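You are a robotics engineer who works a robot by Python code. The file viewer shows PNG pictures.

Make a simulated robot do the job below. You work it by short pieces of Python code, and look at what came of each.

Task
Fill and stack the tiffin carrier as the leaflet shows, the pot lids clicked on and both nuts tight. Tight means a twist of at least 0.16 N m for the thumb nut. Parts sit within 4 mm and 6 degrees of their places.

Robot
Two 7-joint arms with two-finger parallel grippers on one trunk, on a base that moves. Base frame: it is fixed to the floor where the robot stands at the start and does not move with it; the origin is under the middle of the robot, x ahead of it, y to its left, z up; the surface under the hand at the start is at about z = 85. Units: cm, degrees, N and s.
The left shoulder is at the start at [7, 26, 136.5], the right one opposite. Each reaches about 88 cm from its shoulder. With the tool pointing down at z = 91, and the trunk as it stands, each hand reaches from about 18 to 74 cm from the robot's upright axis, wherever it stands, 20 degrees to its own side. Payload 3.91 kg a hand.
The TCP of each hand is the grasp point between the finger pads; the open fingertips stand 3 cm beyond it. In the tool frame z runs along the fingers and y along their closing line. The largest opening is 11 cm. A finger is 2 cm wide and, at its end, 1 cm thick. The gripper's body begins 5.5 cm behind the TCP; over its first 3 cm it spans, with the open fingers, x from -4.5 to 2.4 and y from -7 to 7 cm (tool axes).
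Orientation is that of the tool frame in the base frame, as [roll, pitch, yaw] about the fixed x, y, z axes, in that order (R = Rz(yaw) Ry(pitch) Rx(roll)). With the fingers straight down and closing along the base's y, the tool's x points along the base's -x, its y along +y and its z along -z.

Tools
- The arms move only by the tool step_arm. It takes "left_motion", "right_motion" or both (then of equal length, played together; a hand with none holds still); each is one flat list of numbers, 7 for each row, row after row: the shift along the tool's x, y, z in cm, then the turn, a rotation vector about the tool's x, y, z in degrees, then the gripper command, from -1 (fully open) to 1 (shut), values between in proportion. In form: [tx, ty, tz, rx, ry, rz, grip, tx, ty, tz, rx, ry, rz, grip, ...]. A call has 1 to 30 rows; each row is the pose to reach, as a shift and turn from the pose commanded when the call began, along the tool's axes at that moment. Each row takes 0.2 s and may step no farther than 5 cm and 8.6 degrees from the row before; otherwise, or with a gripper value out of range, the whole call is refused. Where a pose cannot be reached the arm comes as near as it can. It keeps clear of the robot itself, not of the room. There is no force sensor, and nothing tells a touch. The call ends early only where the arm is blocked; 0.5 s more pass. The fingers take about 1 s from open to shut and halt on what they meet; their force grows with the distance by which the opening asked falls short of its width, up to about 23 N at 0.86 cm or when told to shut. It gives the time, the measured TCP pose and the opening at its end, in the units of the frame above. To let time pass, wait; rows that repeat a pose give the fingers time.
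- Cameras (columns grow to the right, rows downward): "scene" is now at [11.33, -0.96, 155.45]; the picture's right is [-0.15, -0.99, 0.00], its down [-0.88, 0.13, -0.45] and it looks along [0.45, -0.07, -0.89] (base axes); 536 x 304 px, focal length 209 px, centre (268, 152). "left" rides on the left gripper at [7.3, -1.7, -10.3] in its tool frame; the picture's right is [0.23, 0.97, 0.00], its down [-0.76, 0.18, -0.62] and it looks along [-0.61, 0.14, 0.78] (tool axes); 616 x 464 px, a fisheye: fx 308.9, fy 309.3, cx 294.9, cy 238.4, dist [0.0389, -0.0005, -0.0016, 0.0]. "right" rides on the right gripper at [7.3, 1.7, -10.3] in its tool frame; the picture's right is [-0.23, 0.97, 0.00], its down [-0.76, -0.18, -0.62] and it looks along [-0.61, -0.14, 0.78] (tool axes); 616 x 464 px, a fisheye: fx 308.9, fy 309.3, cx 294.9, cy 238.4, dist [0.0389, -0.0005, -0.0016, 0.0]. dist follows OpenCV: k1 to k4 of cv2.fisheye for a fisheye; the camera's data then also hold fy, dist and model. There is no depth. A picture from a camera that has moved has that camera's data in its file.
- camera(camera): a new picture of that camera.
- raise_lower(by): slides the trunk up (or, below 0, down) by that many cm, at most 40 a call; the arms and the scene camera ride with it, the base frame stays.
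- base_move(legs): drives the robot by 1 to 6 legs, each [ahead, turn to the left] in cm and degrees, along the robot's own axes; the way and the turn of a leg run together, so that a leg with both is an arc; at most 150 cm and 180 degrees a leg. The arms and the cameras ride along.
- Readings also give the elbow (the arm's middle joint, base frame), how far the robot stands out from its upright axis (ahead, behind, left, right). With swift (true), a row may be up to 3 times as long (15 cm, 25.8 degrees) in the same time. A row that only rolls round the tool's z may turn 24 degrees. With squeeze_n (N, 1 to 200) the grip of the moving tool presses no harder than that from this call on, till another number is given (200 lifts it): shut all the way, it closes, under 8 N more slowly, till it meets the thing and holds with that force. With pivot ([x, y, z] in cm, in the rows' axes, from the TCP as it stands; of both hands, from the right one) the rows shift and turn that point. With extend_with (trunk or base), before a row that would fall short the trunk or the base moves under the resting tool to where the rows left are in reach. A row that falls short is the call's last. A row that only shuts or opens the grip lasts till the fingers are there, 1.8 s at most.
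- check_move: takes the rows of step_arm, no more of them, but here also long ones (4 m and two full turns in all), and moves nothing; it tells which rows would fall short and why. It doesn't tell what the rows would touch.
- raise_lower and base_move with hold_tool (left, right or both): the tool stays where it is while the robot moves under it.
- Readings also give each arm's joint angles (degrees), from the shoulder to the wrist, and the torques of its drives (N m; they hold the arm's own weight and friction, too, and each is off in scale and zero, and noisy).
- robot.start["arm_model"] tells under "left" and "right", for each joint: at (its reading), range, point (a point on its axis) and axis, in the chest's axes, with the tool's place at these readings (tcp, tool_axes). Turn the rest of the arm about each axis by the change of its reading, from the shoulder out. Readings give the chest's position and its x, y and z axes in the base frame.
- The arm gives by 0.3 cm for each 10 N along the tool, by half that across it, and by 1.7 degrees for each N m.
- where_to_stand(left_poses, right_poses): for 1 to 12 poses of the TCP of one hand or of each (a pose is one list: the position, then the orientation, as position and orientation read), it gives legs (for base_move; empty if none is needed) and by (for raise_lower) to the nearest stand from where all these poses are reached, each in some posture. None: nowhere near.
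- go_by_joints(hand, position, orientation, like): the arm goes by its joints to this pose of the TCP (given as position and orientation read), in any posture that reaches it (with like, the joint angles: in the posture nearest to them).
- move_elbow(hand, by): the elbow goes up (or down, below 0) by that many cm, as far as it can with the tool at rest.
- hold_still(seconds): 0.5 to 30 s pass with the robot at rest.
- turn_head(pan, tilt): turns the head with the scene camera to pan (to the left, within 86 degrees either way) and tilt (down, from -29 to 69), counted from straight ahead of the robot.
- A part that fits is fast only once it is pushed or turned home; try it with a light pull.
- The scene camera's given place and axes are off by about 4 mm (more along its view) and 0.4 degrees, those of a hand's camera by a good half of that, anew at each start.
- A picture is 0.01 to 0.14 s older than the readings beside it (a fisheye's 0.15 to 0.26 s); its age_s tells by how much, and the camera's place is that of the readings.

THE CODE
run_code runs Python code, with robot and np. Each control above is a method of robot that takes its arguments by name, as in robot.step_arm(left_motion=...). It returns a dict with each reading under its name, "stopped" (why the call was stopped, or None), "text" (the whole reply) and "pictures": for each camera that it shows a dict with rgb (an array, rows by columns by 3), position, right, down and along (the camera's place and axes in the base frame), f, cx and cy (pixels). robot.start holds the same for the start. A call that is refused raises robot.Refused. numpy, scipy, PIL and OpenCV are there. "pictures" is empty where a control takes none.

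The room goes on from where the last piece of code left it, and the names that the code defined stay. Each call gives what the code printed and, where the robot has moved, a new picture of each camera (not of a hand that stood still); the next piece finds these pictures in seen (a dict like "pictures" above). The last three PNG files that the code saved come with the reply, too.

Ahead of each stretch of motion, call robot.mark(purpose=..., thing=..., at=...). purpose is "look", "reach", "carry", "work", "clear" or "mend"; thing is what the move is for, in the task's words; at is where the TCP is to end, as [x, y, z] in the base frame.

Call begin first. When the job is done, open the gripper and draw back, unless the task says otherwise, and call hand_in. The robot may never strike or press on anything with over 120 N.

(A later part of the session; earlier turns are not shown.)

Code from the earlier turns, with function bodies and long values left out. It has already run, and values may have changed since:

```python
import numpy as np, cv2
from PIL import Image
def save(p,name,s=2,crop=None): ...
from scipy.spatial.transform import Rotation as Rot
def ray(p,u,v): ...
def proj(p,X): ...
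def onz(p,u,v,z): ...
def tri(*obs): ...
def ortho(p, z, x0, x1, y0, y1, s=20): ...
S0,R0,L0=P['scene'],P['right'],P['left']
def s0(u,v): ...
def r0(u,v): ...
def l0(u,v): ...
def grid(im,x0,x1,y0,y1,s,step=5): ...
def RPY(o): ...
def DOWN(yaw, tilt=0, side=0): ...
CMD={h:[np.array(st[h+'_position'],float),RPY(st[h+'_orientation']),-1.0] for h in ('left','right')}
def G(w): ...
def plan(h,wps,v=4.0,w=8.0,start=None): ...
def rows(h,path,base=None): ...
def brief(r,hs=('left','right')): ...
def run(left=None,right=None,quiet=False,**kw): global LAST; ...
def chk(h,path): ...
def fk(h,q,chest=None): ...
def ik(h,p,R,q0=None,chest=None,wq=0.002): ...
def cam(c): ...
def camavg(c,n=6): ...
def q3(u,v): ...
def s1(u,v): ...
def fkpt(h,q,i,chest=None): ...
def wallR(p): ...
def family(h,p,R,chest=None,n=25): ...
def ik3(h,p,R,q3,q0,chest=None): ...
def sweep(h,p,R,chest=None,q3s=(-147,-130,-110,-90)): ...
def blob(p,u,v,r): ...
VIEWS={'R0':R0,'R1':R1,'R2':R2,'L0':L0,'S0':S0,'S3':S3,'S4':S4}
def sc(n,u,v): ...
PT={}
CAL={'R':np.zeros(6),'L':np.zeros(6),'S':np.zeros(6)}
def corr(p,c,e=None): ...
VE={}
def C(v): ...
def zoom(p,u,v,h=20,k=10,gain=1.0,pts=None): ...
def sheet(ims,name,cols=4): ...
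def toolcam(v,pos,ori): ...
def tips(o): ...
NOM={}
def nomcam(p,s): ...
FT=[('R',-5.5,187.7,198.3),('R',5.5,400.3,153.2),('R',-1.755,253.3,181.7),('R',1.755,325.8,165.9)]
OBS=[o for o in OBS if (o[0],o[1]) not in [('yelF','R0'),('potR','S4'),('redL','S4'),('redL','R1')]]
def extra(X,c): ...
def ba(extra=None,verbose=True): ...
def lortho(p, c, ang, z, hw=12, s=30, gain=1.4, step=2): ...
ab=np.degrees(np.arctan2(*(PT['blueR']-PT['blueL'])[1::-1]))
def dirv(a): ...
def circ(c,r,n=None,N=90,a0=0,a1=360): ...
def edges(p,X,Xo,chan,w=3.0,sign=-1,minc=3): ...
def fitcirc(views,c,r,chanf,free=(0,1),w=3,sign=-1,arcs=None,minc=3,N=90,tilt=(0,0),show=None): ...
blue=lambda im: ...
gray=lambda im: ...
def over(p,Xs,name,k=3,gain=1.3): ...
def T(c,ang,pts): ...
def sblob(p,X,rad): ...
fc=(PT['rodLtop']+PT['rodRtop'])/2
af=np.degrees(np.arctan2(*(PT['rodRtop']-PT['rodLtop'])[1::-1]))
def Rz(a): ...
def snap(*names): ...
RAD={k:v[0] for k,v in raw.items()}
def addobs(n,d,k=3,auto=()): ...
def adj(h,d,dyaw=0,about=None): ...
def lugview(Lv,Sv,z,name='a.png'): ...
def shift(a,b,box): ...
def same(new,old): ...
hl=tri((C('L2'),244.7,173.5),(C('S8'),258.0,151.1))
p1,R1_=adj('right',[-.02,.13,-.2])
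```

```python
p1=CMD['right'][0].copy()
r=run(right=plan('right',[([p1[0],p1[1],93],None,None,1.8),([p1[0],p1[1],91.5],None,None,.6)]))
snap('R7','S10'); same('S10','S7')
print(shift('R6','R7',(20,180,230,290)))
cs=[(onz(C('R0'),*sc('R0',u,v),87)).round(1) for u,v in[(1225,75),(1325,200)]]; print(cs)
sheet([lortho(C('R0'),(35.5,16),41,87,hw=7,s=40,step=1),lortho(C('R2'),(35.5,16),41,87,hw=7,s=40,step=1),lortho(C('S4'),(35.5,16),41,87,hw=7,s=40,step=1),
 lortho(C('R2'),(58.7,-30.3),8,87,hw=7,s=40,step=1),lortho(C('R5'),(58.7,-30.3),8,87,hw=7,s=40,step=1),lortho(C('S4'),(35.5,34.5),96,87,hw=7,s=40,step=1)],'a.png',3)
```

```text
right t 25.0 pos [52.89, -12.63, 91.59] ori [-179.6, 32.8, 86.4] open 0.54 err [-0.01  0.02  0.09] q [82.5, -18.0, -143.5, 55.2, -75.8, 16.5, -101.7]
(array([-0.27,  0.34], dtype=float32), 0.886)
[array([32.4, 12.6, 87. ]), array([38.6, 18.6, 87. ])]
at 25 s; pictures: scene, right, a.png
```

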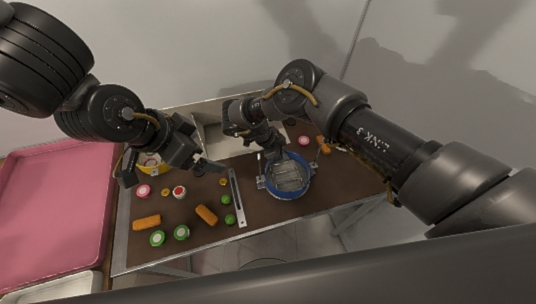

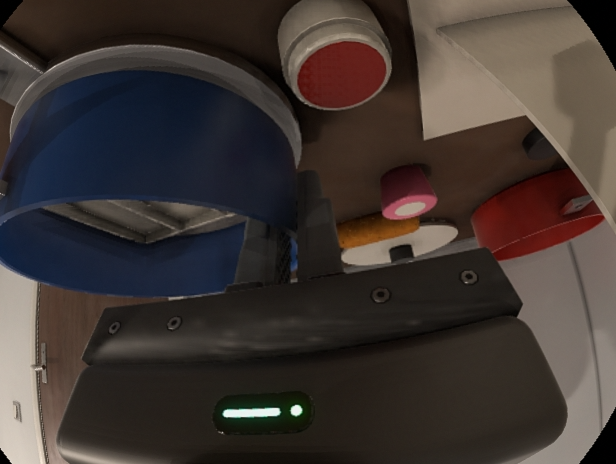

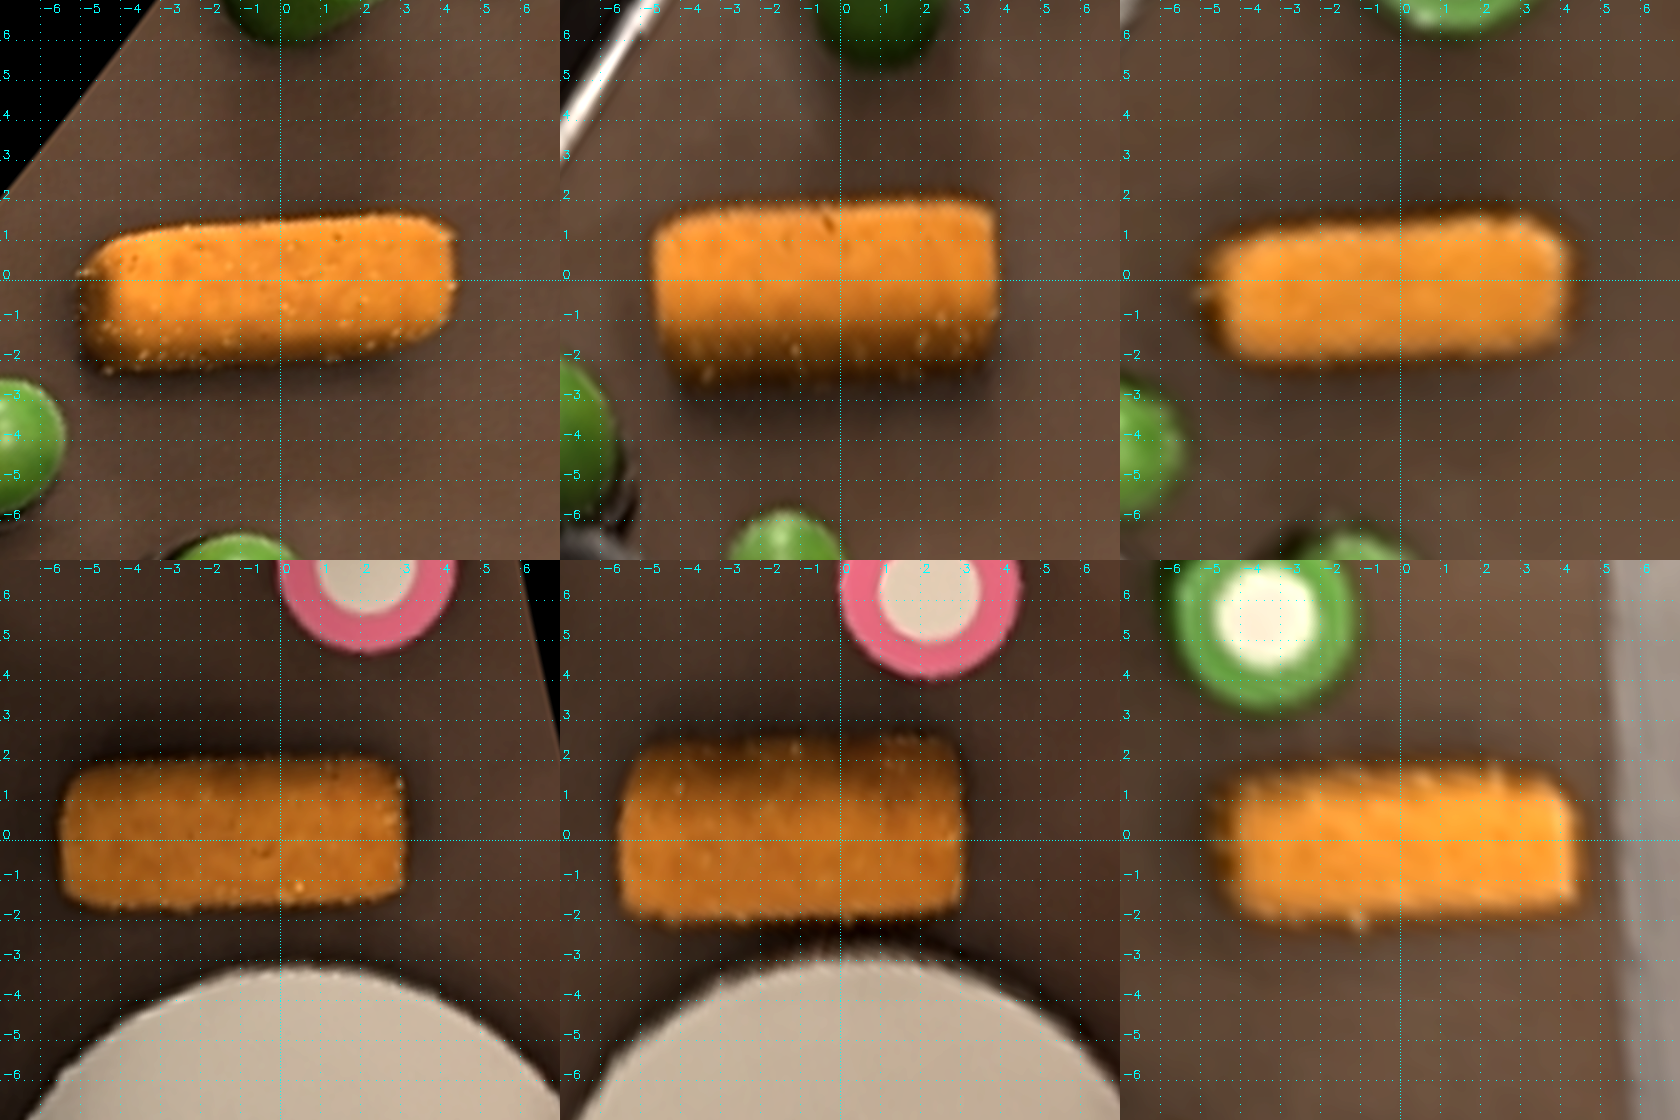

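```python
def smooth(h,path,start=None):
    s=start or CMD[h]; L=[tuple(s)]*2+list(path)+[path[-1]]*2; out=[]
    for i in range(1,len(L)-1):
        a,b,c=L[i-1:i+2]
        rv=((b[1].inv()*a[1]).as_rotvec()+(b[1].inv()*c[1]).as_rotvec())/4
        out.append((.25*a[0]+.5*b[0]+.25*c[0],b[1]*Rot.from_rotvec(rv),b[2]))
    return out
def flow(h,wps,v=4.2,w=8.2,start=None): return smooth(h,plan(h,wps,v,w,start),start)
def stretch(h,path,n,start=None):
    s=start or CMD[h]; L=[tuple(s)]+list(path); out=[]
    for i in range(1,n+1):
        t=i*len(path)/n; k=min(int(t),len(path)-1); f=t-k; a,b=L[k],L[k+1]
        out.append((a[0]+(b[0]-a[0])*f,a[1]*Rot.from_rotvec((a[1].inv()*b[1]).as_rotvec()*f),a[2]+(b[2]-a[2])*f))
    return out
print('finger profile')
pc=corr(NOM['R'],CAL['R'])
for uv in[(1028,505),(1049,576),(1080,578),(1100,655),(1147,792),(967,504)]:
    o,d=ray(pc,*q3(*uv)); print((o+d*(0.95-o[0])/d[0]-[0,1.53,0]).round(2))
ZT=85.6
K2=np.array([35.42,15.64,0]); K3=np.array([57.38,-30.28,0]); K1=np.array([35.6,34.46,0])
p1=CMD['right'][0].copy(); Rk3=DOWN(99.3,-15)
k3=K3+[0,0,ZT+1.3]-3*Rk3.apply([0,0,1])+[0,0,.15]; print(k3)
a=plan('right',[(p1,None,2.6)])
pr=a+flow('right',[(p1+[0,0,6],None,2.6,3),(p1+[0,-2,14.5],DOWN(88,-28),5),([54,-24,106.5],DOWN(94,-20),8),(k3+[0,0,12],Rk3,10.2),(k3+[0,0,7],Rk3)],start=a[-1])
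pl=flow('left',[([36.5,15,108],DOWN(131,-8),10.2),(K2+[0,0,96.5],DOWN(133.3))],v=3)
chk('right',pr); chk('left',pl); print(len(pr),len(pl))
sweep('right',k3+[0,0,7],Rk3); sweep('right',[42.2,-13.4,90.6],DOWN(8.2,-15))
```

```text
finger profile
[0.95 1.04 2.53]
[0.95 1.04 0.31]
[0.95 1.44 0.11]
[ 0.95  1.37 -1.68]
[ 0.95  1.41 -4.06]
[0.95 0.1  2.98]
[ 57.25452156 -29.51374884  89.94777748]
every row is in reach
every row is in reach
15 11
   q3 -147 ok [ 44. -33. 140.] wall 20 [ 100.   14. -147.   85.  -50.    7. -119.]
   q3 -130 ok [ 43. -37. 136.] wall 17 [  94.   20. -130.   82.  -64.   -0. -127.]
   q3 -110 ok [ 42. -39. 132.] wall 15 [  85.   25. -110.   78.  -78.  -11. -134.]
   q3 -90 NO [ 41. -40. 127.] wall 14 [  76.   26.  -90.   75.  -90.  -22. -139.]
   q3 -147 ok [ 45. -25. 136.] wall 28 [  94.    1. -147.   96.  -35.   14.   -6.]
   q3 -130 ok [ 45. -30. 132.] wall 24 [  87.    9. -130.   94.  -53.    9.  -14.]
   q3 -110 ok [ 43. -33. 126.] wall 21 [  76.   15. -110.   91.  -72.    0.  -22.]
   q3 -90 NO [ 41. -34. 120.] wall 20 [ 65.  17. -90.  88. -89. -10. -27.]
at 25 s; pictures: scene
```

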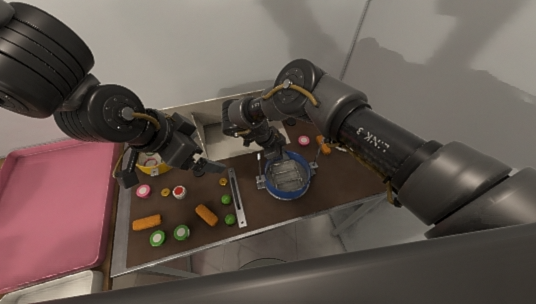

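```python
robot.mark(purpose="clear", thing="blue tier", at=list(p1+[0,0,6]))
run(right=pr[:1],quiet=True)
robot.mark(purpose="reach", thing="croquettes", at=list(k3))
r=run(right=pr[1:],left=stretch('left',pl,len(pr)-1)); print(r['right_elbow'],r['left_elbow'],r['chest position'])
snap('R8','L4','S11')
sheet([lortho(C('L4'),K2,43.3,87,hw=7,s=40,step=1),lortho(C('R8'),K3,9.3,87,hw=7,s=40,step=1),lortho(C('S11'),fc,af,91.9,hw=14,s=20,step=2)],'a.png',3)
```

```text
left t 28.9 pos [35.35, 15.65, 96.62] ori [179.9, 0.4, 133.3] open 10.29 err [-0.07  0.01  0.12] q [90.8, 16.1, -125.4, 127.3, -60.1, -20.1, 148.8]
right t 28.9 pos [57.14, -29.61, 96.78] ori [179.7, 15.0, 98.9] open 10.18 err [-0.11 -0.1  -0.17] q [91.9, 21.5, -125.9, 81.6, -67.1, -2.8, -127.8]
[43.31, -37.86, 135.32] [44.36, 34.2, 134.77] [0.01, -0.08, 136.11]
at 29 s; pictures: scene, right, left, a.png
```

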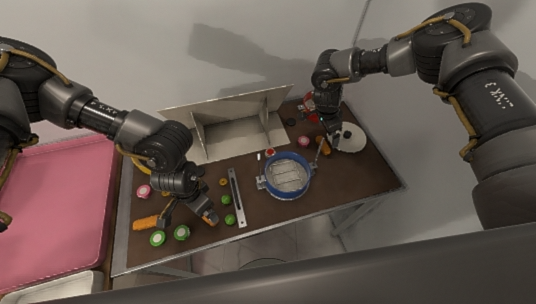

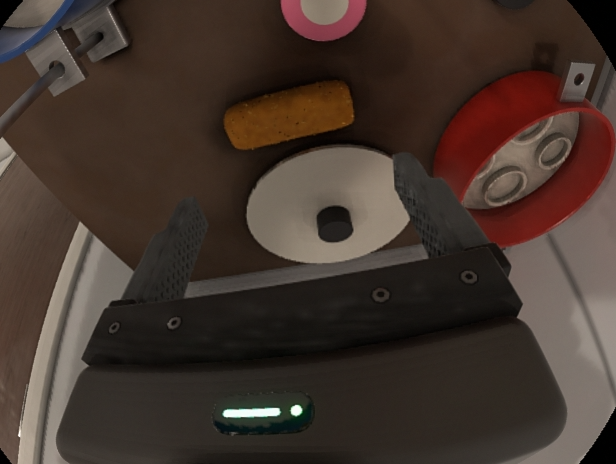

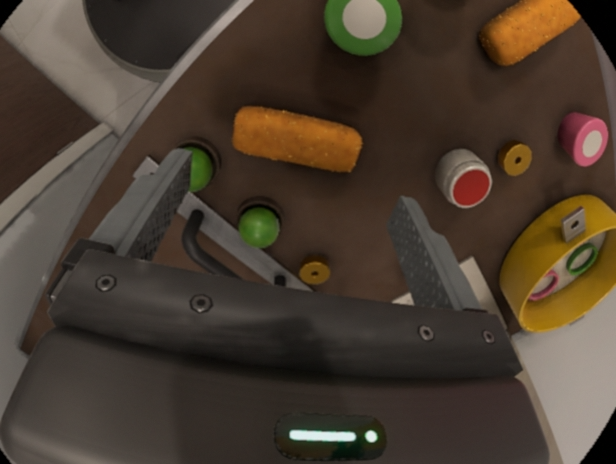

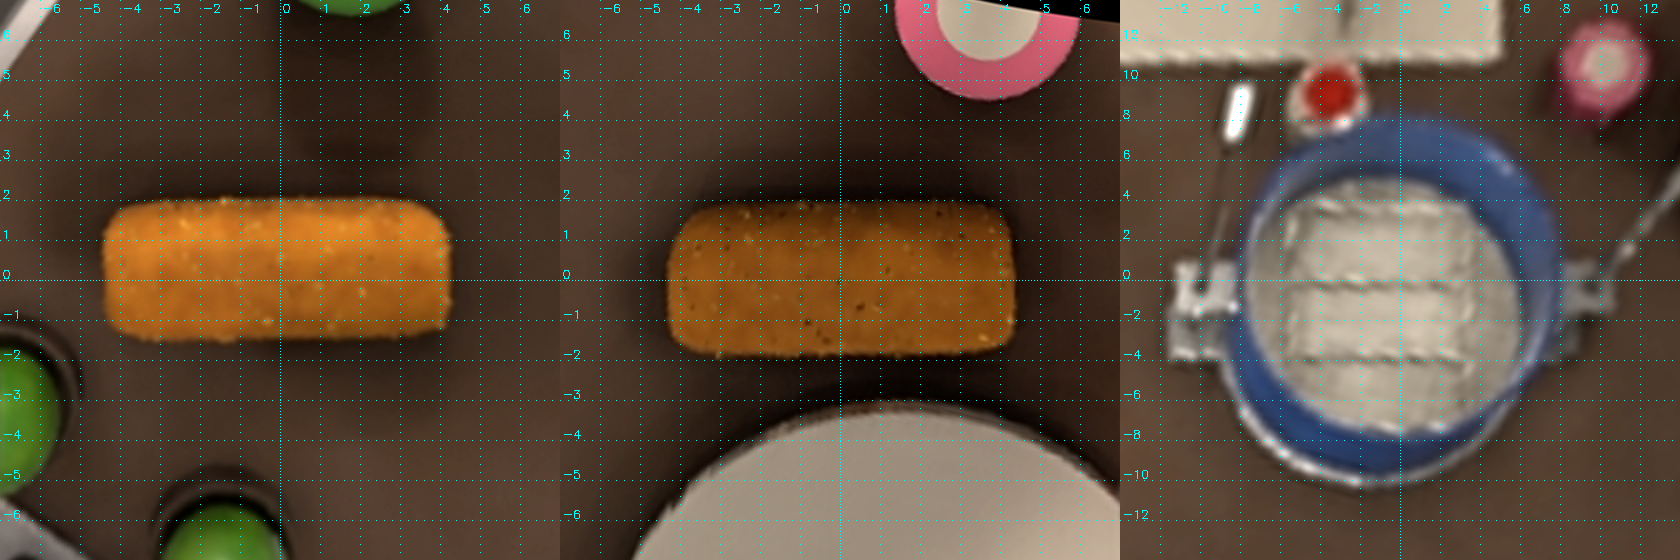

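```python
L4=VIEWS['L4']
sheet([zoom(L0,182,156,gain=1.8),zoom(L0,410,205,gain=1.8),zoom(L4,187,156,gain=1.8),zoom(L4,404,203,gain=1.8)],'a.png')
addobs('L4',{},auto=['green2','potL','nutA','nutB','pinkL','yelN'])
addobs('R8',dict(redL=(578.5,78),knob=(336,229)),k=1)
cb=(PT['blueL']+PT['blueR'])/2
for uv in[(600,507),(720,460),(300,470),(345,492)]:
    o,d=ray(C('R3'),*q3(*uv)); t=np.linspace(15,40,2500); X=o+t[:,None]*d; i=np.argmin(abs(np.linalg.norm(X[:,:2]-cb[:2],axis=1)-7.72)); print('floor',X[i].round(2))
for uv in[(500,3),(230,75),(760,130)]:
    o,d=ray(C('R3'),*q3(*uv)); t=np.linspace(5,20,1500); X=o+t[:,None]*d; i=np.argmin(abs(np.linalg.norm(X[:,:2]-cb[:2],axis=1)-8)); print('bottom',X[i].round(2))
for uv,ab_ in[((538,472),(4.75,-1.95)),((659,420),(4.75,1.95)),((272,280),(-4.75,-1.95))]:
    X=T(cb,ab,[[*ab_,87]])[0]; o,d=ray(C('R3'),*q3(*uv)); t=((X-o)[:2]@d[:2])/(d[:2]@d[:2]); print('rib',(o+t*d).round(2),X.round(2))
```

```text
auto green2 L4 2.72 -3.88
 auto potL L4 0.12 -6.34
 auto nutA L4 0.47 -2.67
 auto nutB L4 1.18 -2.76
 auto pinkL L4 0.61 -2.8
 auto yelN L4 0.97 -3.23
floor [ 42.32 -47.18  86.56]
floor [ 46.28 -46.73  86.49]
floor [ 35.96 -41.42  86.45]
floor [ 36.45 -42.8   86.57]
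bottom [ 47.91 -32.9   86.54]
bottom [ 43.17 -31.56  86.59]
bottom [ 50.96 -36.8   87.08]
rib [ 41.98 -44.39  86.93] [ 42.19 -44.53  87.  ]
rib [ 45.8  -43.86  86.97] [ 46.05 -43.98  87.  ]
rib [ 41.04 -35.41  87.25] [ 40.85 -35.12  87.  ]
at 29 s; pictures: a.png
```

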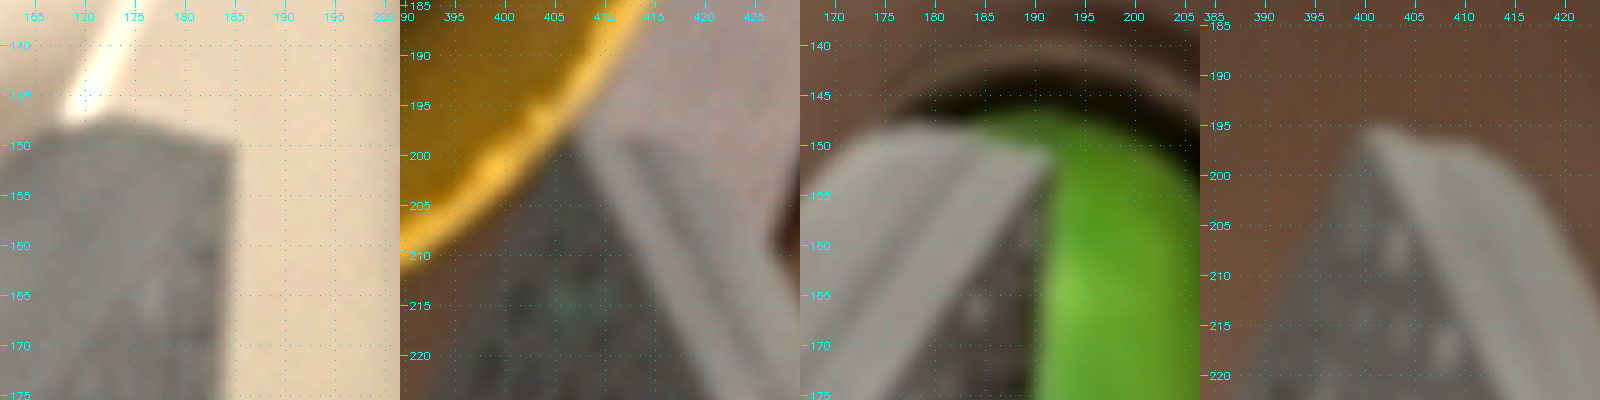

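```python
FT+= [('L',-5.5,185.2,149.6),('L',5.5,407.3,197),('L',-5.14,192.4,150.6),('L',5.14,400.2,195)]
OBS=[o for o in OBS if o[1]!='L4']
p=VIEWS['L4']
for nm,(u,v) in dict(green2=(363.5,18),potL=(471,187),nutA=(314.5,273),nutB=(517.5,159.5),pinkL=(592,143),yelN=(575,223.5)).items():
    u1,v1=blob(p,u,v,RAD[nm]*p['f']/np.linalg.norm(PT[nm]-p['position'])); print(nm,round(u1-u,1),round(v1-v,1))
    if nm=='potL': u1,v1=u,v
    OBS.append((nm,'L4',u1,v1,.4))
ba(extra)
for k,y,u,v in FT: print(k,(proj(corr(NOM[k],CAL[k]),[0.9,y,3.0])-(u,v)).round(1))
sheet([lortho(C('L4'),K2,43.3,87.15,hw=7,s=40,step=1),lortho(C('R8'),K3,9.3,87.15,hw=7,s=40,step=1)],'a.png',2)
```

```text
green2 0.6 -0.0
potL -0.6 -1.9
nutA -0.1 0.0
nutB 0.1 0.3
pinkL -0.2 0.4
yelN -0.5 0.6
R [ 0.05 -0.08 -0.44 -0.14  0.03  0.16] [0.03 0.05 0.05 0.09 0.1  0.1 ]
L [-0.12 -0.06  0.32 -0.25  0.1  -0.09] [0.04 0.05 0.04 0.13 0.12 0.1 ]
S [ 0.28  0.14  0.23 -0.47  0.2   0.01] [0.19 0.25 0.11 0.21 0.15 0.12]
L0 [-0.07 -0.02 -0.02  0.01 -0.1  -0.02]
L1 [ 0.03 -0.   -0.03 -0.01  0.05 -0.05]
L4 [-0.07  0.09 -0.01 -0.16 -0.01  0.  ]
R0 [-0.03 -0.11  0.   -0.03 -0.09  0.03]
R1 [ 0.01  0.01 -0.03 -0.02  0.21 -0.33]
R2 [ 0.01 -0.01 -0.18  0.1  -0.28  0.41]
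R3 [-0.07 -0.11 -0.02  0.14 -0.08 -0.1 ]
R5 [-0.01 -0.09 -0.19  0.07  0.15 -0.01]
R8 [-0.    0.04  0.03 -0.02 -0.07  0.13]
S0 [ 0.    0.    0.02 -0.03 -0.01 -0.02]
S4 [ 0.    0.01 -0.   -0.03  0.03  0.03]
S7 [ 0.   -0.01 -0.01  0.    0.01 -0.01]
res potL S4 [0.16 0.78]
res green2 R2 [-0.26 -1.44]
res standFR R0 [-0.81 -0.15]
res standFR R2 [-0.43 -0.27]
res rodRfoot R2 [0.23 0.56]
res rodRfoot L1 [ 0.03 -1.34]
res redL L1 [0.15 0.65]
res yelF L1 [-0.39 -0.36]
res knob R5 [0.45 1.22]
res rodRfoot R5 [ 0.61 -0.28]
res redL R5 [-0.36 -0.45]
res potL S7 [0.08 0.51]
res potL L4 [0.34 0.4 ]
barfar [51.13  7.18 85.9 ] [0.05 0.05 0.09]
barnear [31.63  4.43 85.89] [0.06 0.05 0.09]
blueL [ 42.04 -29.82  90.43] [0.06 0.06 0.08]
blueR [ 44.78 -49.31  90.45] [0.08 0.09 0.08]
green1 [29.94 30.07 88.33] [0.08 0.08 0.09]
green2 [30.69 23.04 88.33] [0.06 0.06 0.08]
knob [ 60.78 -41.67  87.98] [0.07 0.15 0.15]
nutA [46.76 10.08 86.94] [0.05 0.05 0.08]
nutB [45.44 30.09 86.93] [0.07 0.07 0.08]
pinkL [46.49 37.2  88.31] [0.08 0.08 0.08]
pinkR [ 59.88 -22.75  88.31] [0.06 0.06 0.08]
potL [44.7  25.1  88.21] [0.07 0.07 0.08]
potR [56.32 -8.61 88.21] [0.06 0.06 0.08]
redL [ 76.25 -25.09  90.39] [0.08 0.08 0.11]
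rodLfoot [43.93 -3.14 86.22] [0.05 0.04 0.1 ]
rodLtop [ 43.94  -3.14 106.78] [0.04 0.04 0.06]
rodRfoot [ 46.69 -22.63  86.23] [0.05 0.05 0.1 ]
rodRtop [ 46.69 -22.63 106.77] [0.05 0.05 0.06]
standFL [55.15 24.16 85.71] [0.07 0.07 0.1 ]
standFR [ 61.1  -17.77  85.71] [0.07 0.08 0.1 ]
yelF [71.52 35.81 90.43] [0.09 0.08 0.08]
yelN [51.99 33.31 90.42] [0.07 0.07 0.08]
R [0.9 0.8]
R [-0.6  1.4]
R [1.9 1.4]
R [-1.1  2.4]
L [ 0.2 -0.1]
L [-0.7 -0.7]
L [0.4 0.1]
L [ 0.3 -0.3]
at 29 s; pictures: a.png
```

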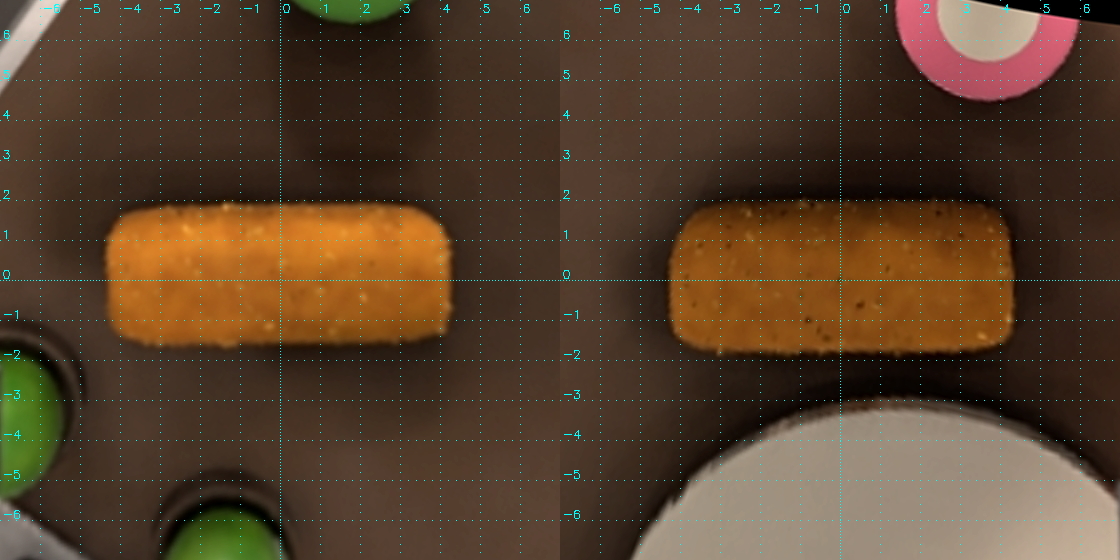

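```python
ZT=85.45
K2=K2+0.13*dirv(133.3)-0.04*dirv(43.3); K3=K3+0.1*dirv(99.3)
k2=K2+[0,0,ZT+1.2+3]; k3=K3+[0,0,ZT+1.35]-3*Rk3.apply([0,0,1])
Rk2=DOWN(133.8); Rk3=DOWN(99.6,-15)
run(left=flow('left',[(k2,Rk2,10.0)],v=2.3),right=flow('right',[(k3,Rk3,10.0)],v=2.3))
r=run(left=plan('left',[(None,None,0)]),right=plan('right',[(None,None,0)]),squeeze_n=14)
snap('R9','L5')
```

```text
left t 30.7 pos [35.33, 15.59, 89.73] ori [-179.9, -0.1, 133.8] open 10.03 err [ 0.03 -0.12  0.08] q [80.7, 16.7, -126.8, 117.3, -57.4, -25.0, 139.9]
right t 30.7 pos [57.17, -29.4, 89.54] ori [-179.8, 14.9, 99.8] open 9.98 err [-0.07  0.02 -0.16] q [82.3, 19.1, -124.5, 71.4, -63.5, -6.2, -133.7]
left t 32.0 pos [35.34, 15.59, 89.71] ori [-179.8, -0.1, 133.8] open 8.32 err [ 0.04 -0.12  0.06] q [80.7, 16.7, -126.7, 117.3, -57.4, -25.1, 139.9]
right t 32.0 pos [57.24, -29.5, 89.62] ori [179.9, 15.1, 99.6] open 8.31 err [ 0.   -0.08 -0.08] q [82.3, 19.2, -124.5, 71.3, -63.5, -6.3, -133.4]
at 32 s; pictures: scene, right, left
```

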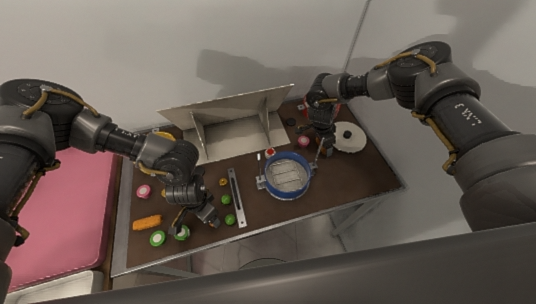

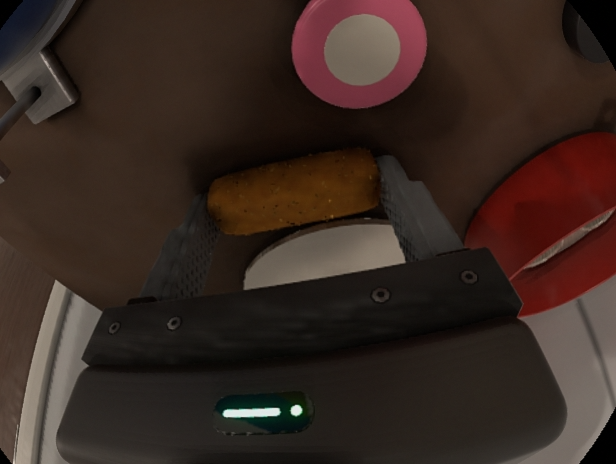

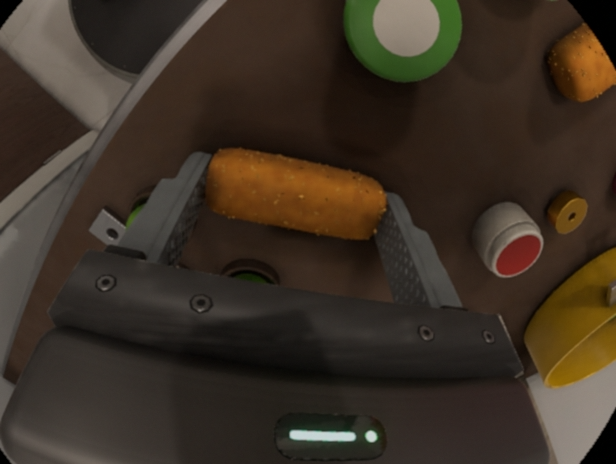

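```python
def boxd(Pt,lo,hi): 
    d=np.maximum(np.maximum(np.array(lo)-Pt,Pt-np.array(hi)),0); return np.linalg.norm(d,axis=1)
def obst():
    o={}
    for n in('rodLtop','rodRtop'): o[n[:4]]=np.array([[*PT[n][:2],z] for z in np.arange(86,107.1,.5)])
    TLs,TRs,BLs,BRs=map(np.array,([65.2,-17.2,112.7],[59.3,24.5,112.7],[80,-15.2,86],[74.3,26.8,86]))
    a,b=np.meshgrid(np.linspace(0,1,43),np.linspace(0,1,31)); a=a.reshape(-1,1); b=b.reshape(-1,1)
    o['stand']=(TLs*(1-a)+TRs*a)*(1-b)+(BLs*(1-a)+BRs*a)*b
    rb=[]
    for f_,t_ in(([57.5,16,86],[65.2,17.7,105.3]),([61,-9.1,86],[68.7,-7.6,105.3])): rb+=list(np.linspace(f_,t_,20))
    o['ribs']=np.array(rb)
    o['wallR']=np.array([[x,-60.5+.148*x,z] for x in np.arange(20,90,2.) for z in np.arange(86,140,2.)])
    o['wallB']=np.array([[82-.142*y,y,z] for y in np.arange(-48,60,2.) for z in np.arange(86,140,2.)])
    return o
def clear(h,path,held=None,extra_o=None,opening=None):
    O=obst(); O.update(extra_o or {}); s=1 if h=='right' else -1; res={}
    for i,(p,R,g) in enumerate(path):
        w=(opening if opening is not None else (1-g)*5.5)/2
        for n,X in O.items():
            Y=R.inv().apply(X-p); Ya=Y.copy(); Ya[:,1]=abs(Ya[:,1])
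            d={'fing':min(boxd(Ya,[-1,w,0],[1,w+1,3]).min(),boxd(Ya,[-1,w,-5.5],[1,w+1.5,0]).min()),
               'body':boxd(Y,[-4.5,-7,-11],[2.4,7,-5.5]).min(),'back':boxd(Y,[-7.5,-3,-14],[0,3,-8]).min(),
               'cam':boxd(Y,[5.5,1.7*s-2.2,-14],[10,1.7*s+2.2,-8.8]).min(),
               'wrist':np.hypot(np.maximum(np.hypot(Y[:,0],Y[:,1])-5.8,0),np.maximum(np.maximum(-32-Y[:,2],Y[:,2]+11),0)).min()}
            if held: d['held']=boxd(Y,*held).min()
            k=min(d,key=d.get)
            if n not in res or d[k]<res[n][0]: res[n]=(round(float(d[k]),1),k,i)
    print(h,len(path),{n:v for n,v in res.items() if v[0]<6})
fc=(PT['rodLtop']+PT['rodRtop'])/2; af=np.degrees(np.arctan2(*(PT['rodRtop']-PT['rodLtop'])[1::-1])); print(fc,af)
YF=af+90
Rn=DOWN(YF,-15); sn=np.r_[fc[:2],88.45]-3.9*dirv(YF)-3*Rn.apply([0,0,1])
pr=flow('right',[(k3+[0,0,3],None,None,2),([56,-28,104],DOWN(88,-15)),([50,-19,113],DOWN(50,-15)),(sn+[.5,0,20],DOWN(YF+5,-15)),(sn+[0,0,6],Rn)])
pl=flow('left',[(k2+[0,0,3],None,None,1.5),([35,16,100],DOWN(110)),([35,16,106],DOWN(50))])
CRO=([-1.7,-4.3,1],[1.7,4.3,4.3])
clear('right',pr,CRO,opening=8.3); clear('left',pl,CRO,opening=8.3); chk('right',pr); chk('left',pl)
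```

```text
[ 45.31280335 -12.8868072  106.77555726] -81.96905196729863
right 21 {'rodL': (2.8, 'body', 18), 'rodR': (0.7, 'fing', 8), 'stand': (4.0, 'cam', 7)}
left 15 {}
every row is in reach
every row is in reach
at 32 s; pictures: scene
```

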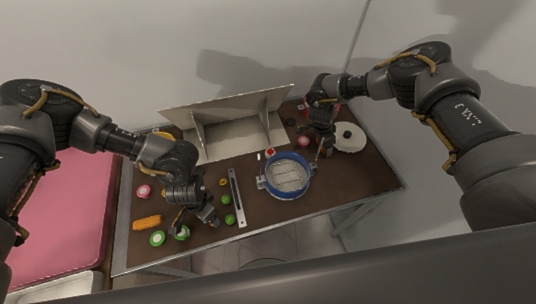

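```python
pr=flow('right',[(k3+[0,0,3],None,None,2),([56,-28.5,110],DOWN(84,-15)),([50,-20,114],DOWN(50,-15)),(sn+[.5,0,21],DOWN(YF+8,-15)),(sn+[0,0,6],Rn)])
clear('right',pr,CRO,opening=8.3)
pl=stretch('left',pl,len(pr))
robot.mark(purpose="carry", thing="croquette", at=list(sn))
r=run(right=pr,left=pl); print(r['right_elbow'],r['left_elbow'])
snap('R10','L6','S12')
save(VIEWS['R10'],'a.png',3)
Image.fromarray(lortho(C('R10'),fc,af,87.6,hw=12,s=50,step=1,gain=1.6)).save('b.png')
```

```text
right 23 {'rodL': (2.7, 'body', 20), 'rodR': (1.8, 'held', 10), 'stand': (4.4, 'cam', 6)}
left t 37.1 pos [34.99, 15.98, 105.94] ori [180.0, 0.3, 50.0] open 8.32 err [-0.01 -0.02 -0.06] q [102.5, 18.7, -117.1, 137.5, -65.3, -8.3, 74.1]
right t 37.1 pos [42.33, -13.34, 97.21] ori [-179.9, 14.9, 7.8] open 8.31 err [ 0.11 -0.02 -0.14] q [90.5, 13.7, -119.5, 101.4, -63.9, 9.5, -11.7]
[44.2, -32.48, 134.82] [43.3, 35.49, 142.58]
at 37 s; pictures: scene, right, left, a.png, b.png
```

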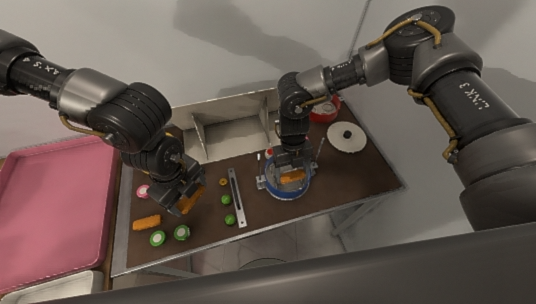

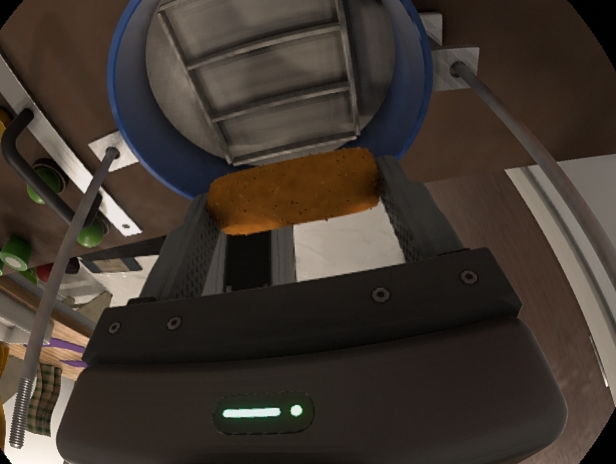

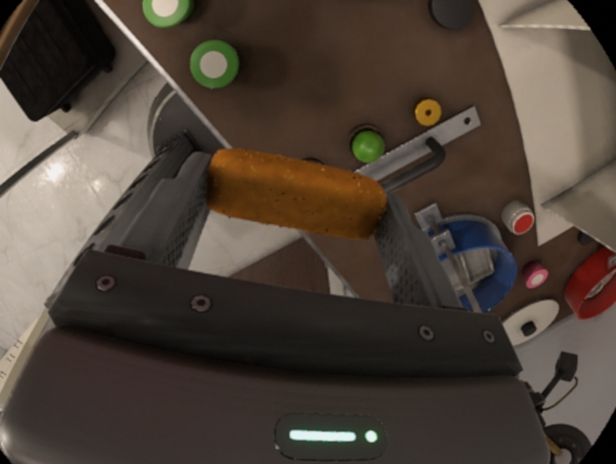

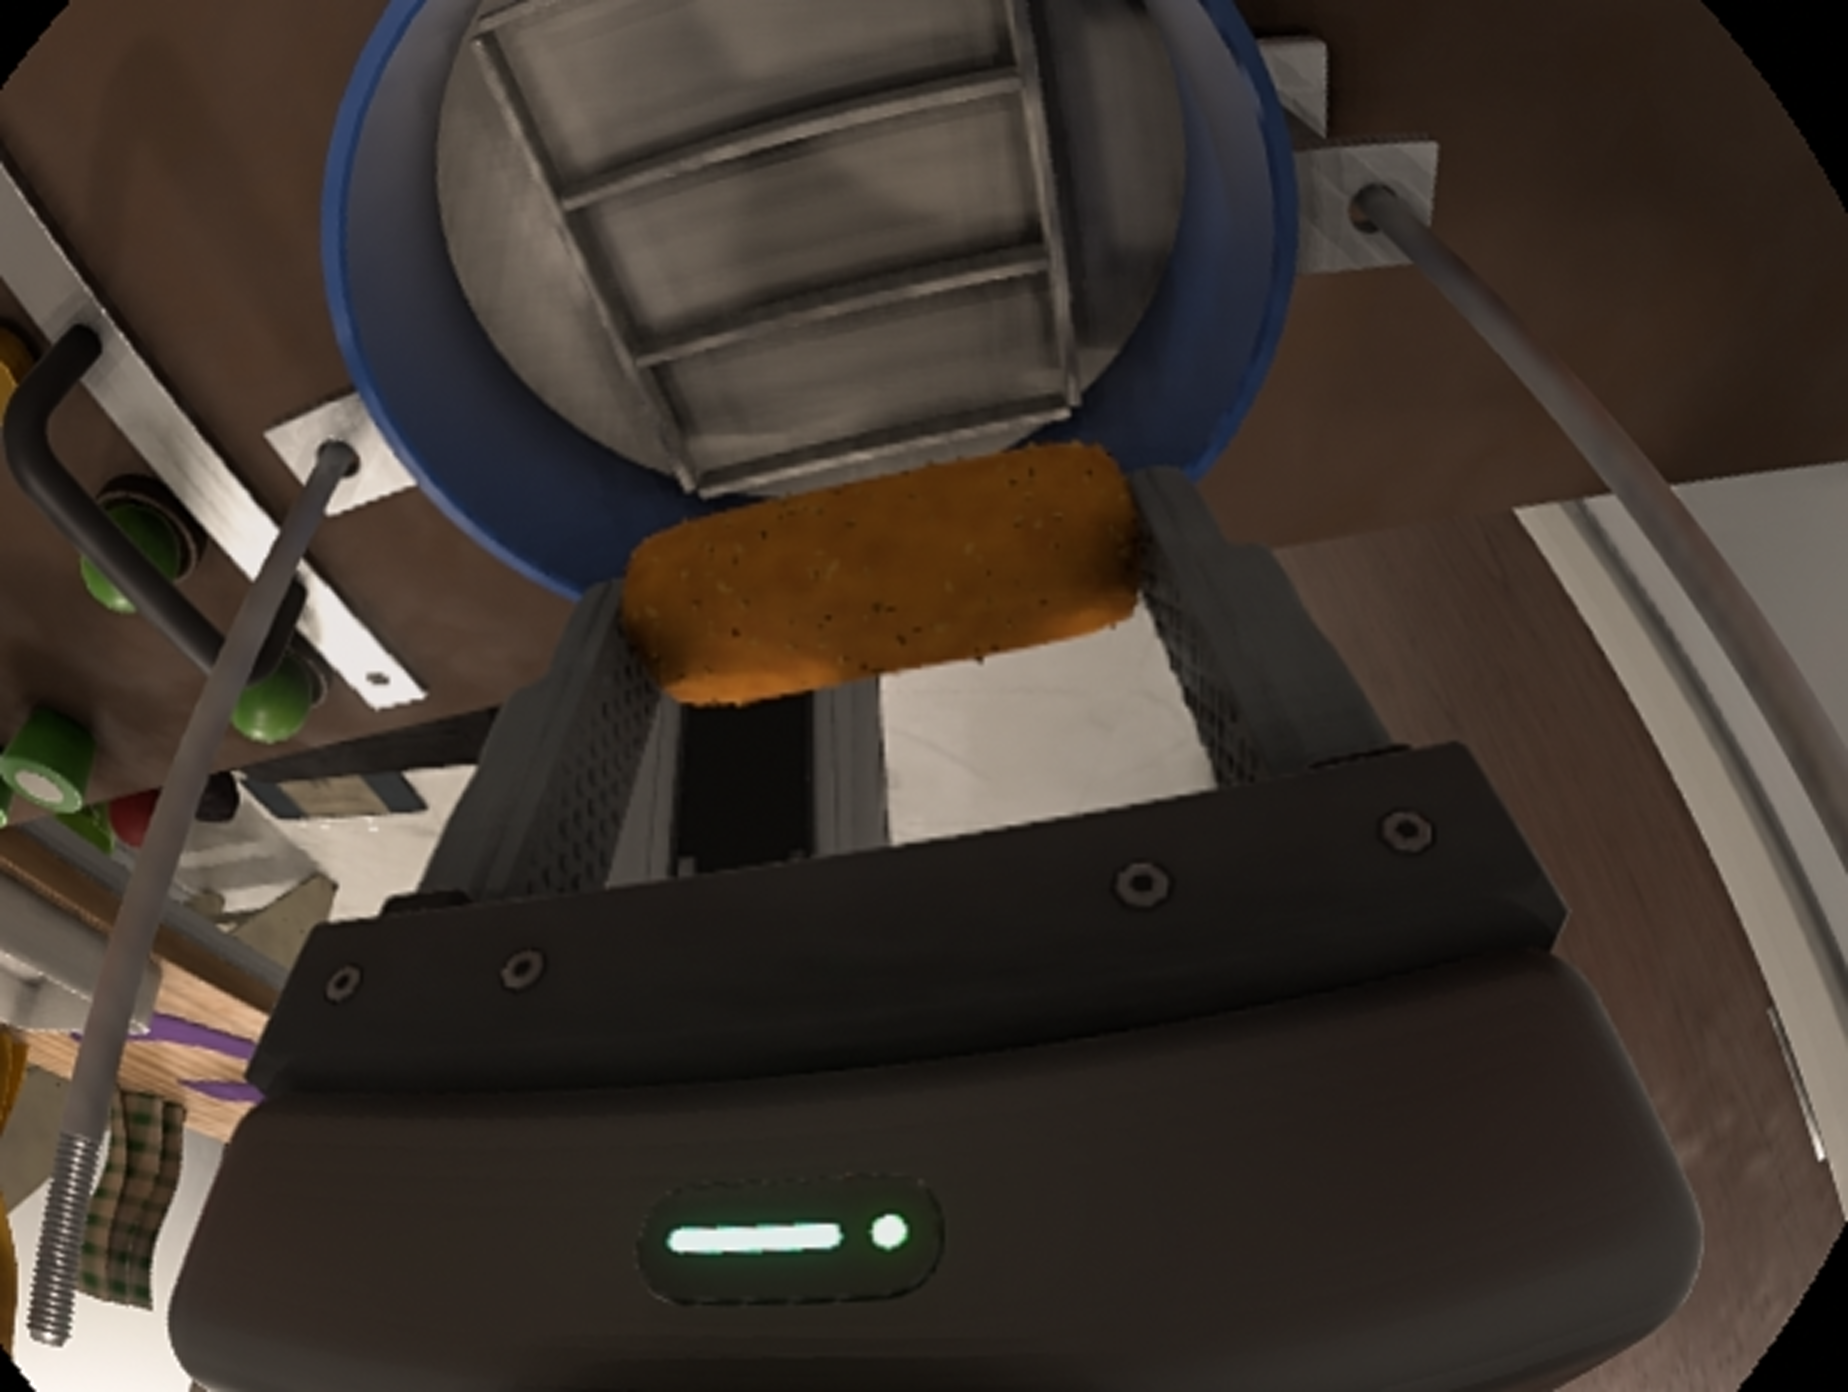

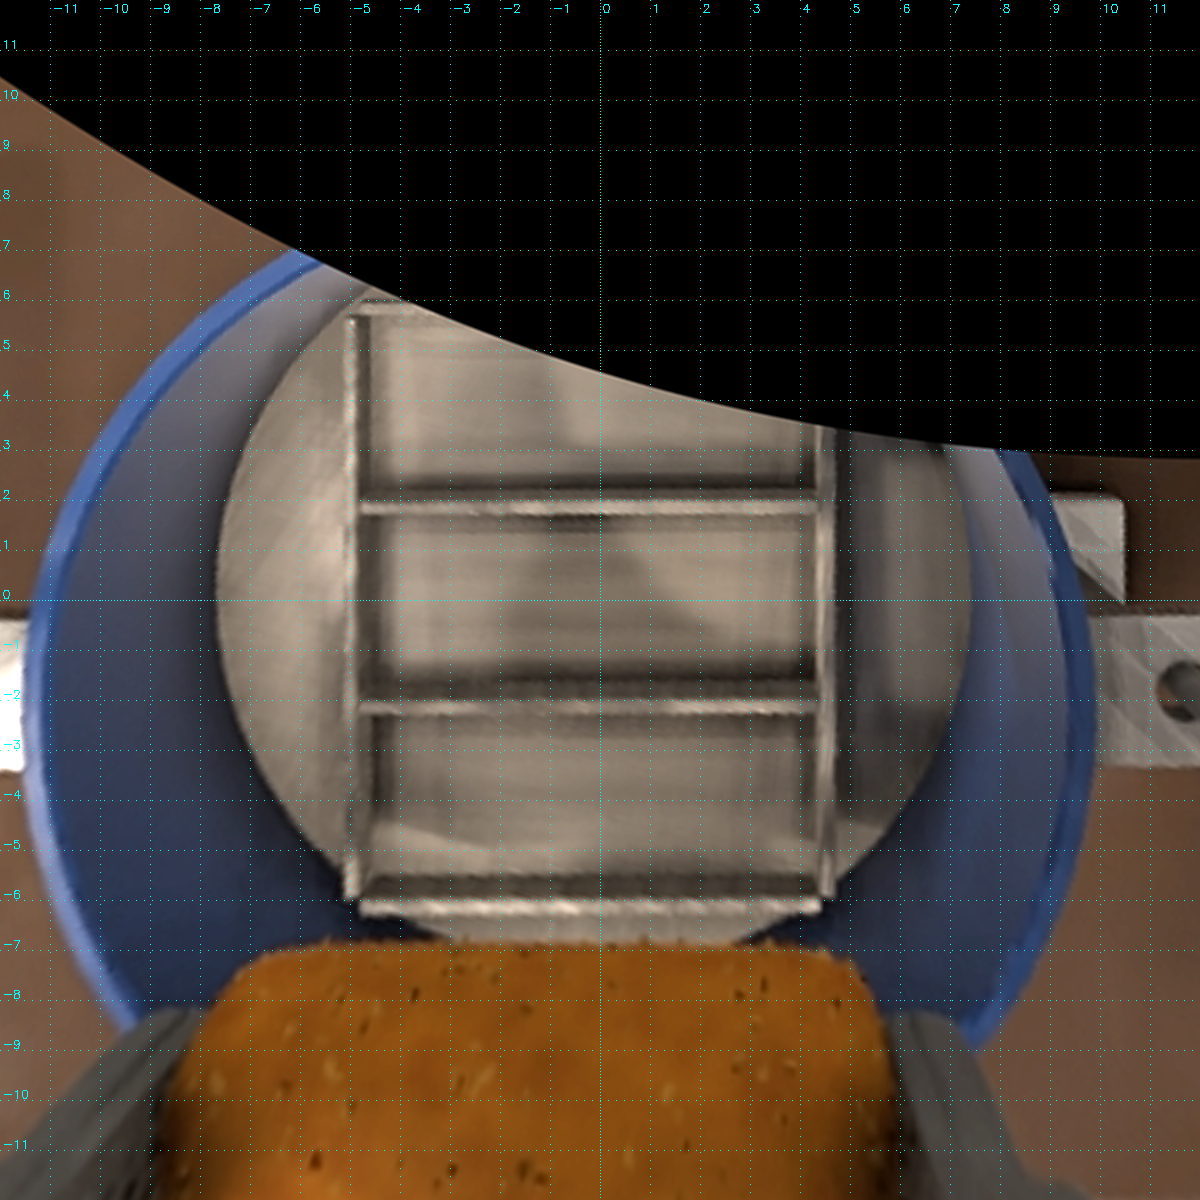

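```python
sheet([lortho(C('R10'),fc,af,z,hw=8,s=50,step=1,gain=1.6) for z in(87.85,94.65)],'a.png',2)
```

```text
at 37 s; pictures: a.png
```

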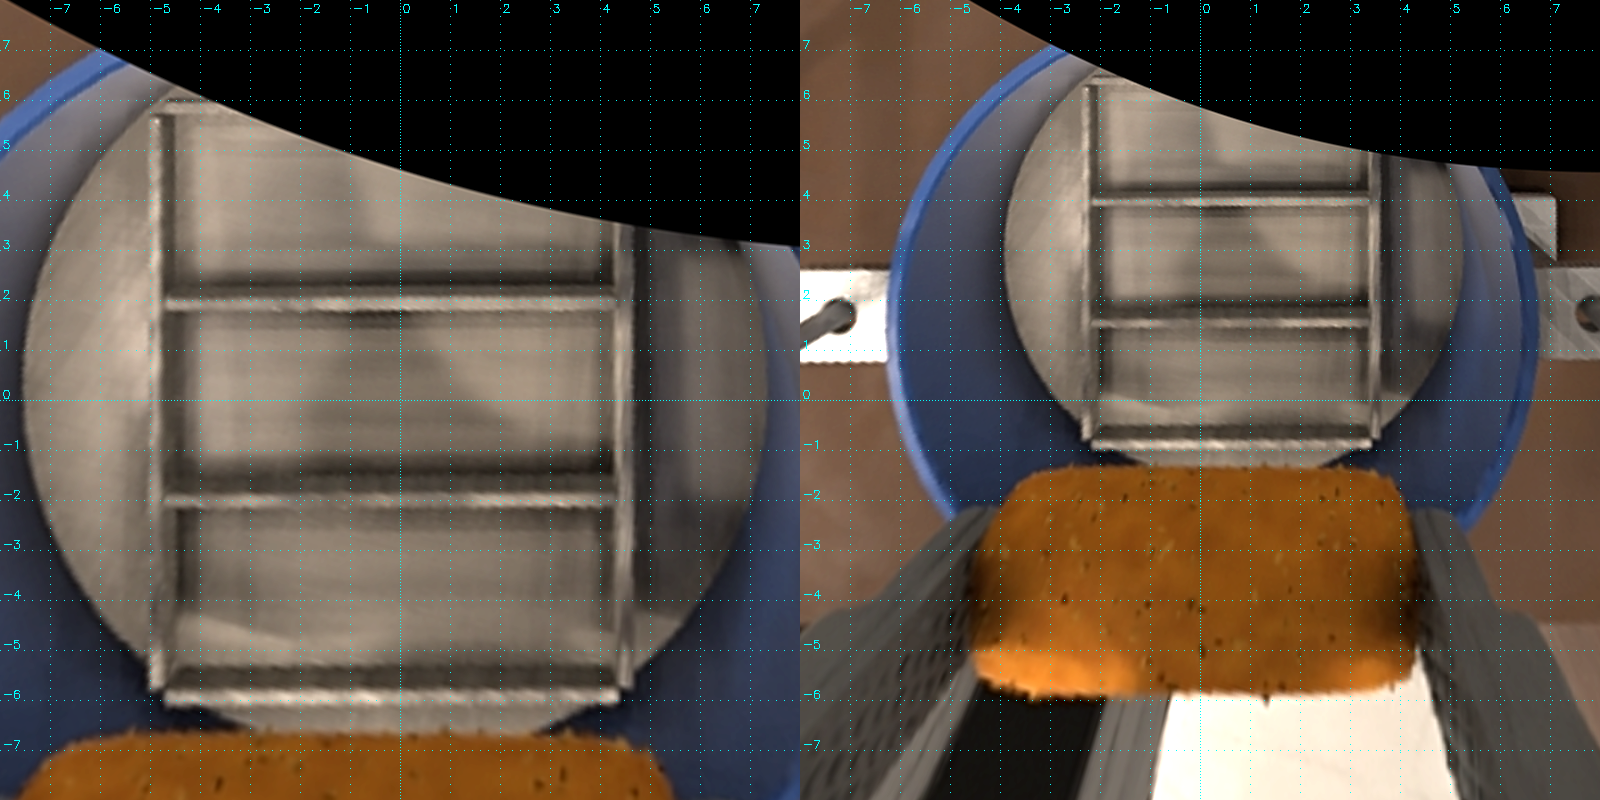

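```python
p1=CMD['right'][0]-0.42*dirv(YF)-0.12*dirv(af); p1[2]=91.42
run(right=flow('right',[(p1+[0,0,2.5],Rz(.2)*Rn),(p1,None,None,1.2)],v=2))
robot.mark(purpose="clear", thing="croquette", at=list(p1+[0,0,20]))
run(right=plan('right',[(None,None,9.2)]))
r=run(right=flow('right',[(p1+[.3,0,2],None,None,1.5),(p1+[1.5,0,8],None,None,3)]))
snap('R11')
sheet([lortho(C('R11'),fc,af,z,hw=8,s=50,step=1,gain=1.6) for z in(87.85,88.7)],'a.png',2)
```

```text
right t 38.7 pos [41.77, -13.27, 91.41] ori [180.0, 15.0, 7.8] open 8.31 err [-0.02 -0.01 -0.01] q [83.8, 12.1, -122.1, 95.4, -61.2, 5.4, -15.4]
right t 39.5 pos [41.79, -13.05, 91.38] ori [179.6, 14.8, 7.8] open 9.31 err [ 0.    0.21 -0.04] q [83.8, 11.8, -122.2, 95.2, -61.3, 5.3, -15.3]
right t 41.3 pos [43.22, -13.23, 99.38] ori [179.9, 14.7, 7.7] open 9.21 err [-0.07  0.03 -0.04] q [92.2, 14.2, -117.4, 101.3, -66.5, 11.5, -12.2]
at 41 s; pictures: scene, right, a.png
```

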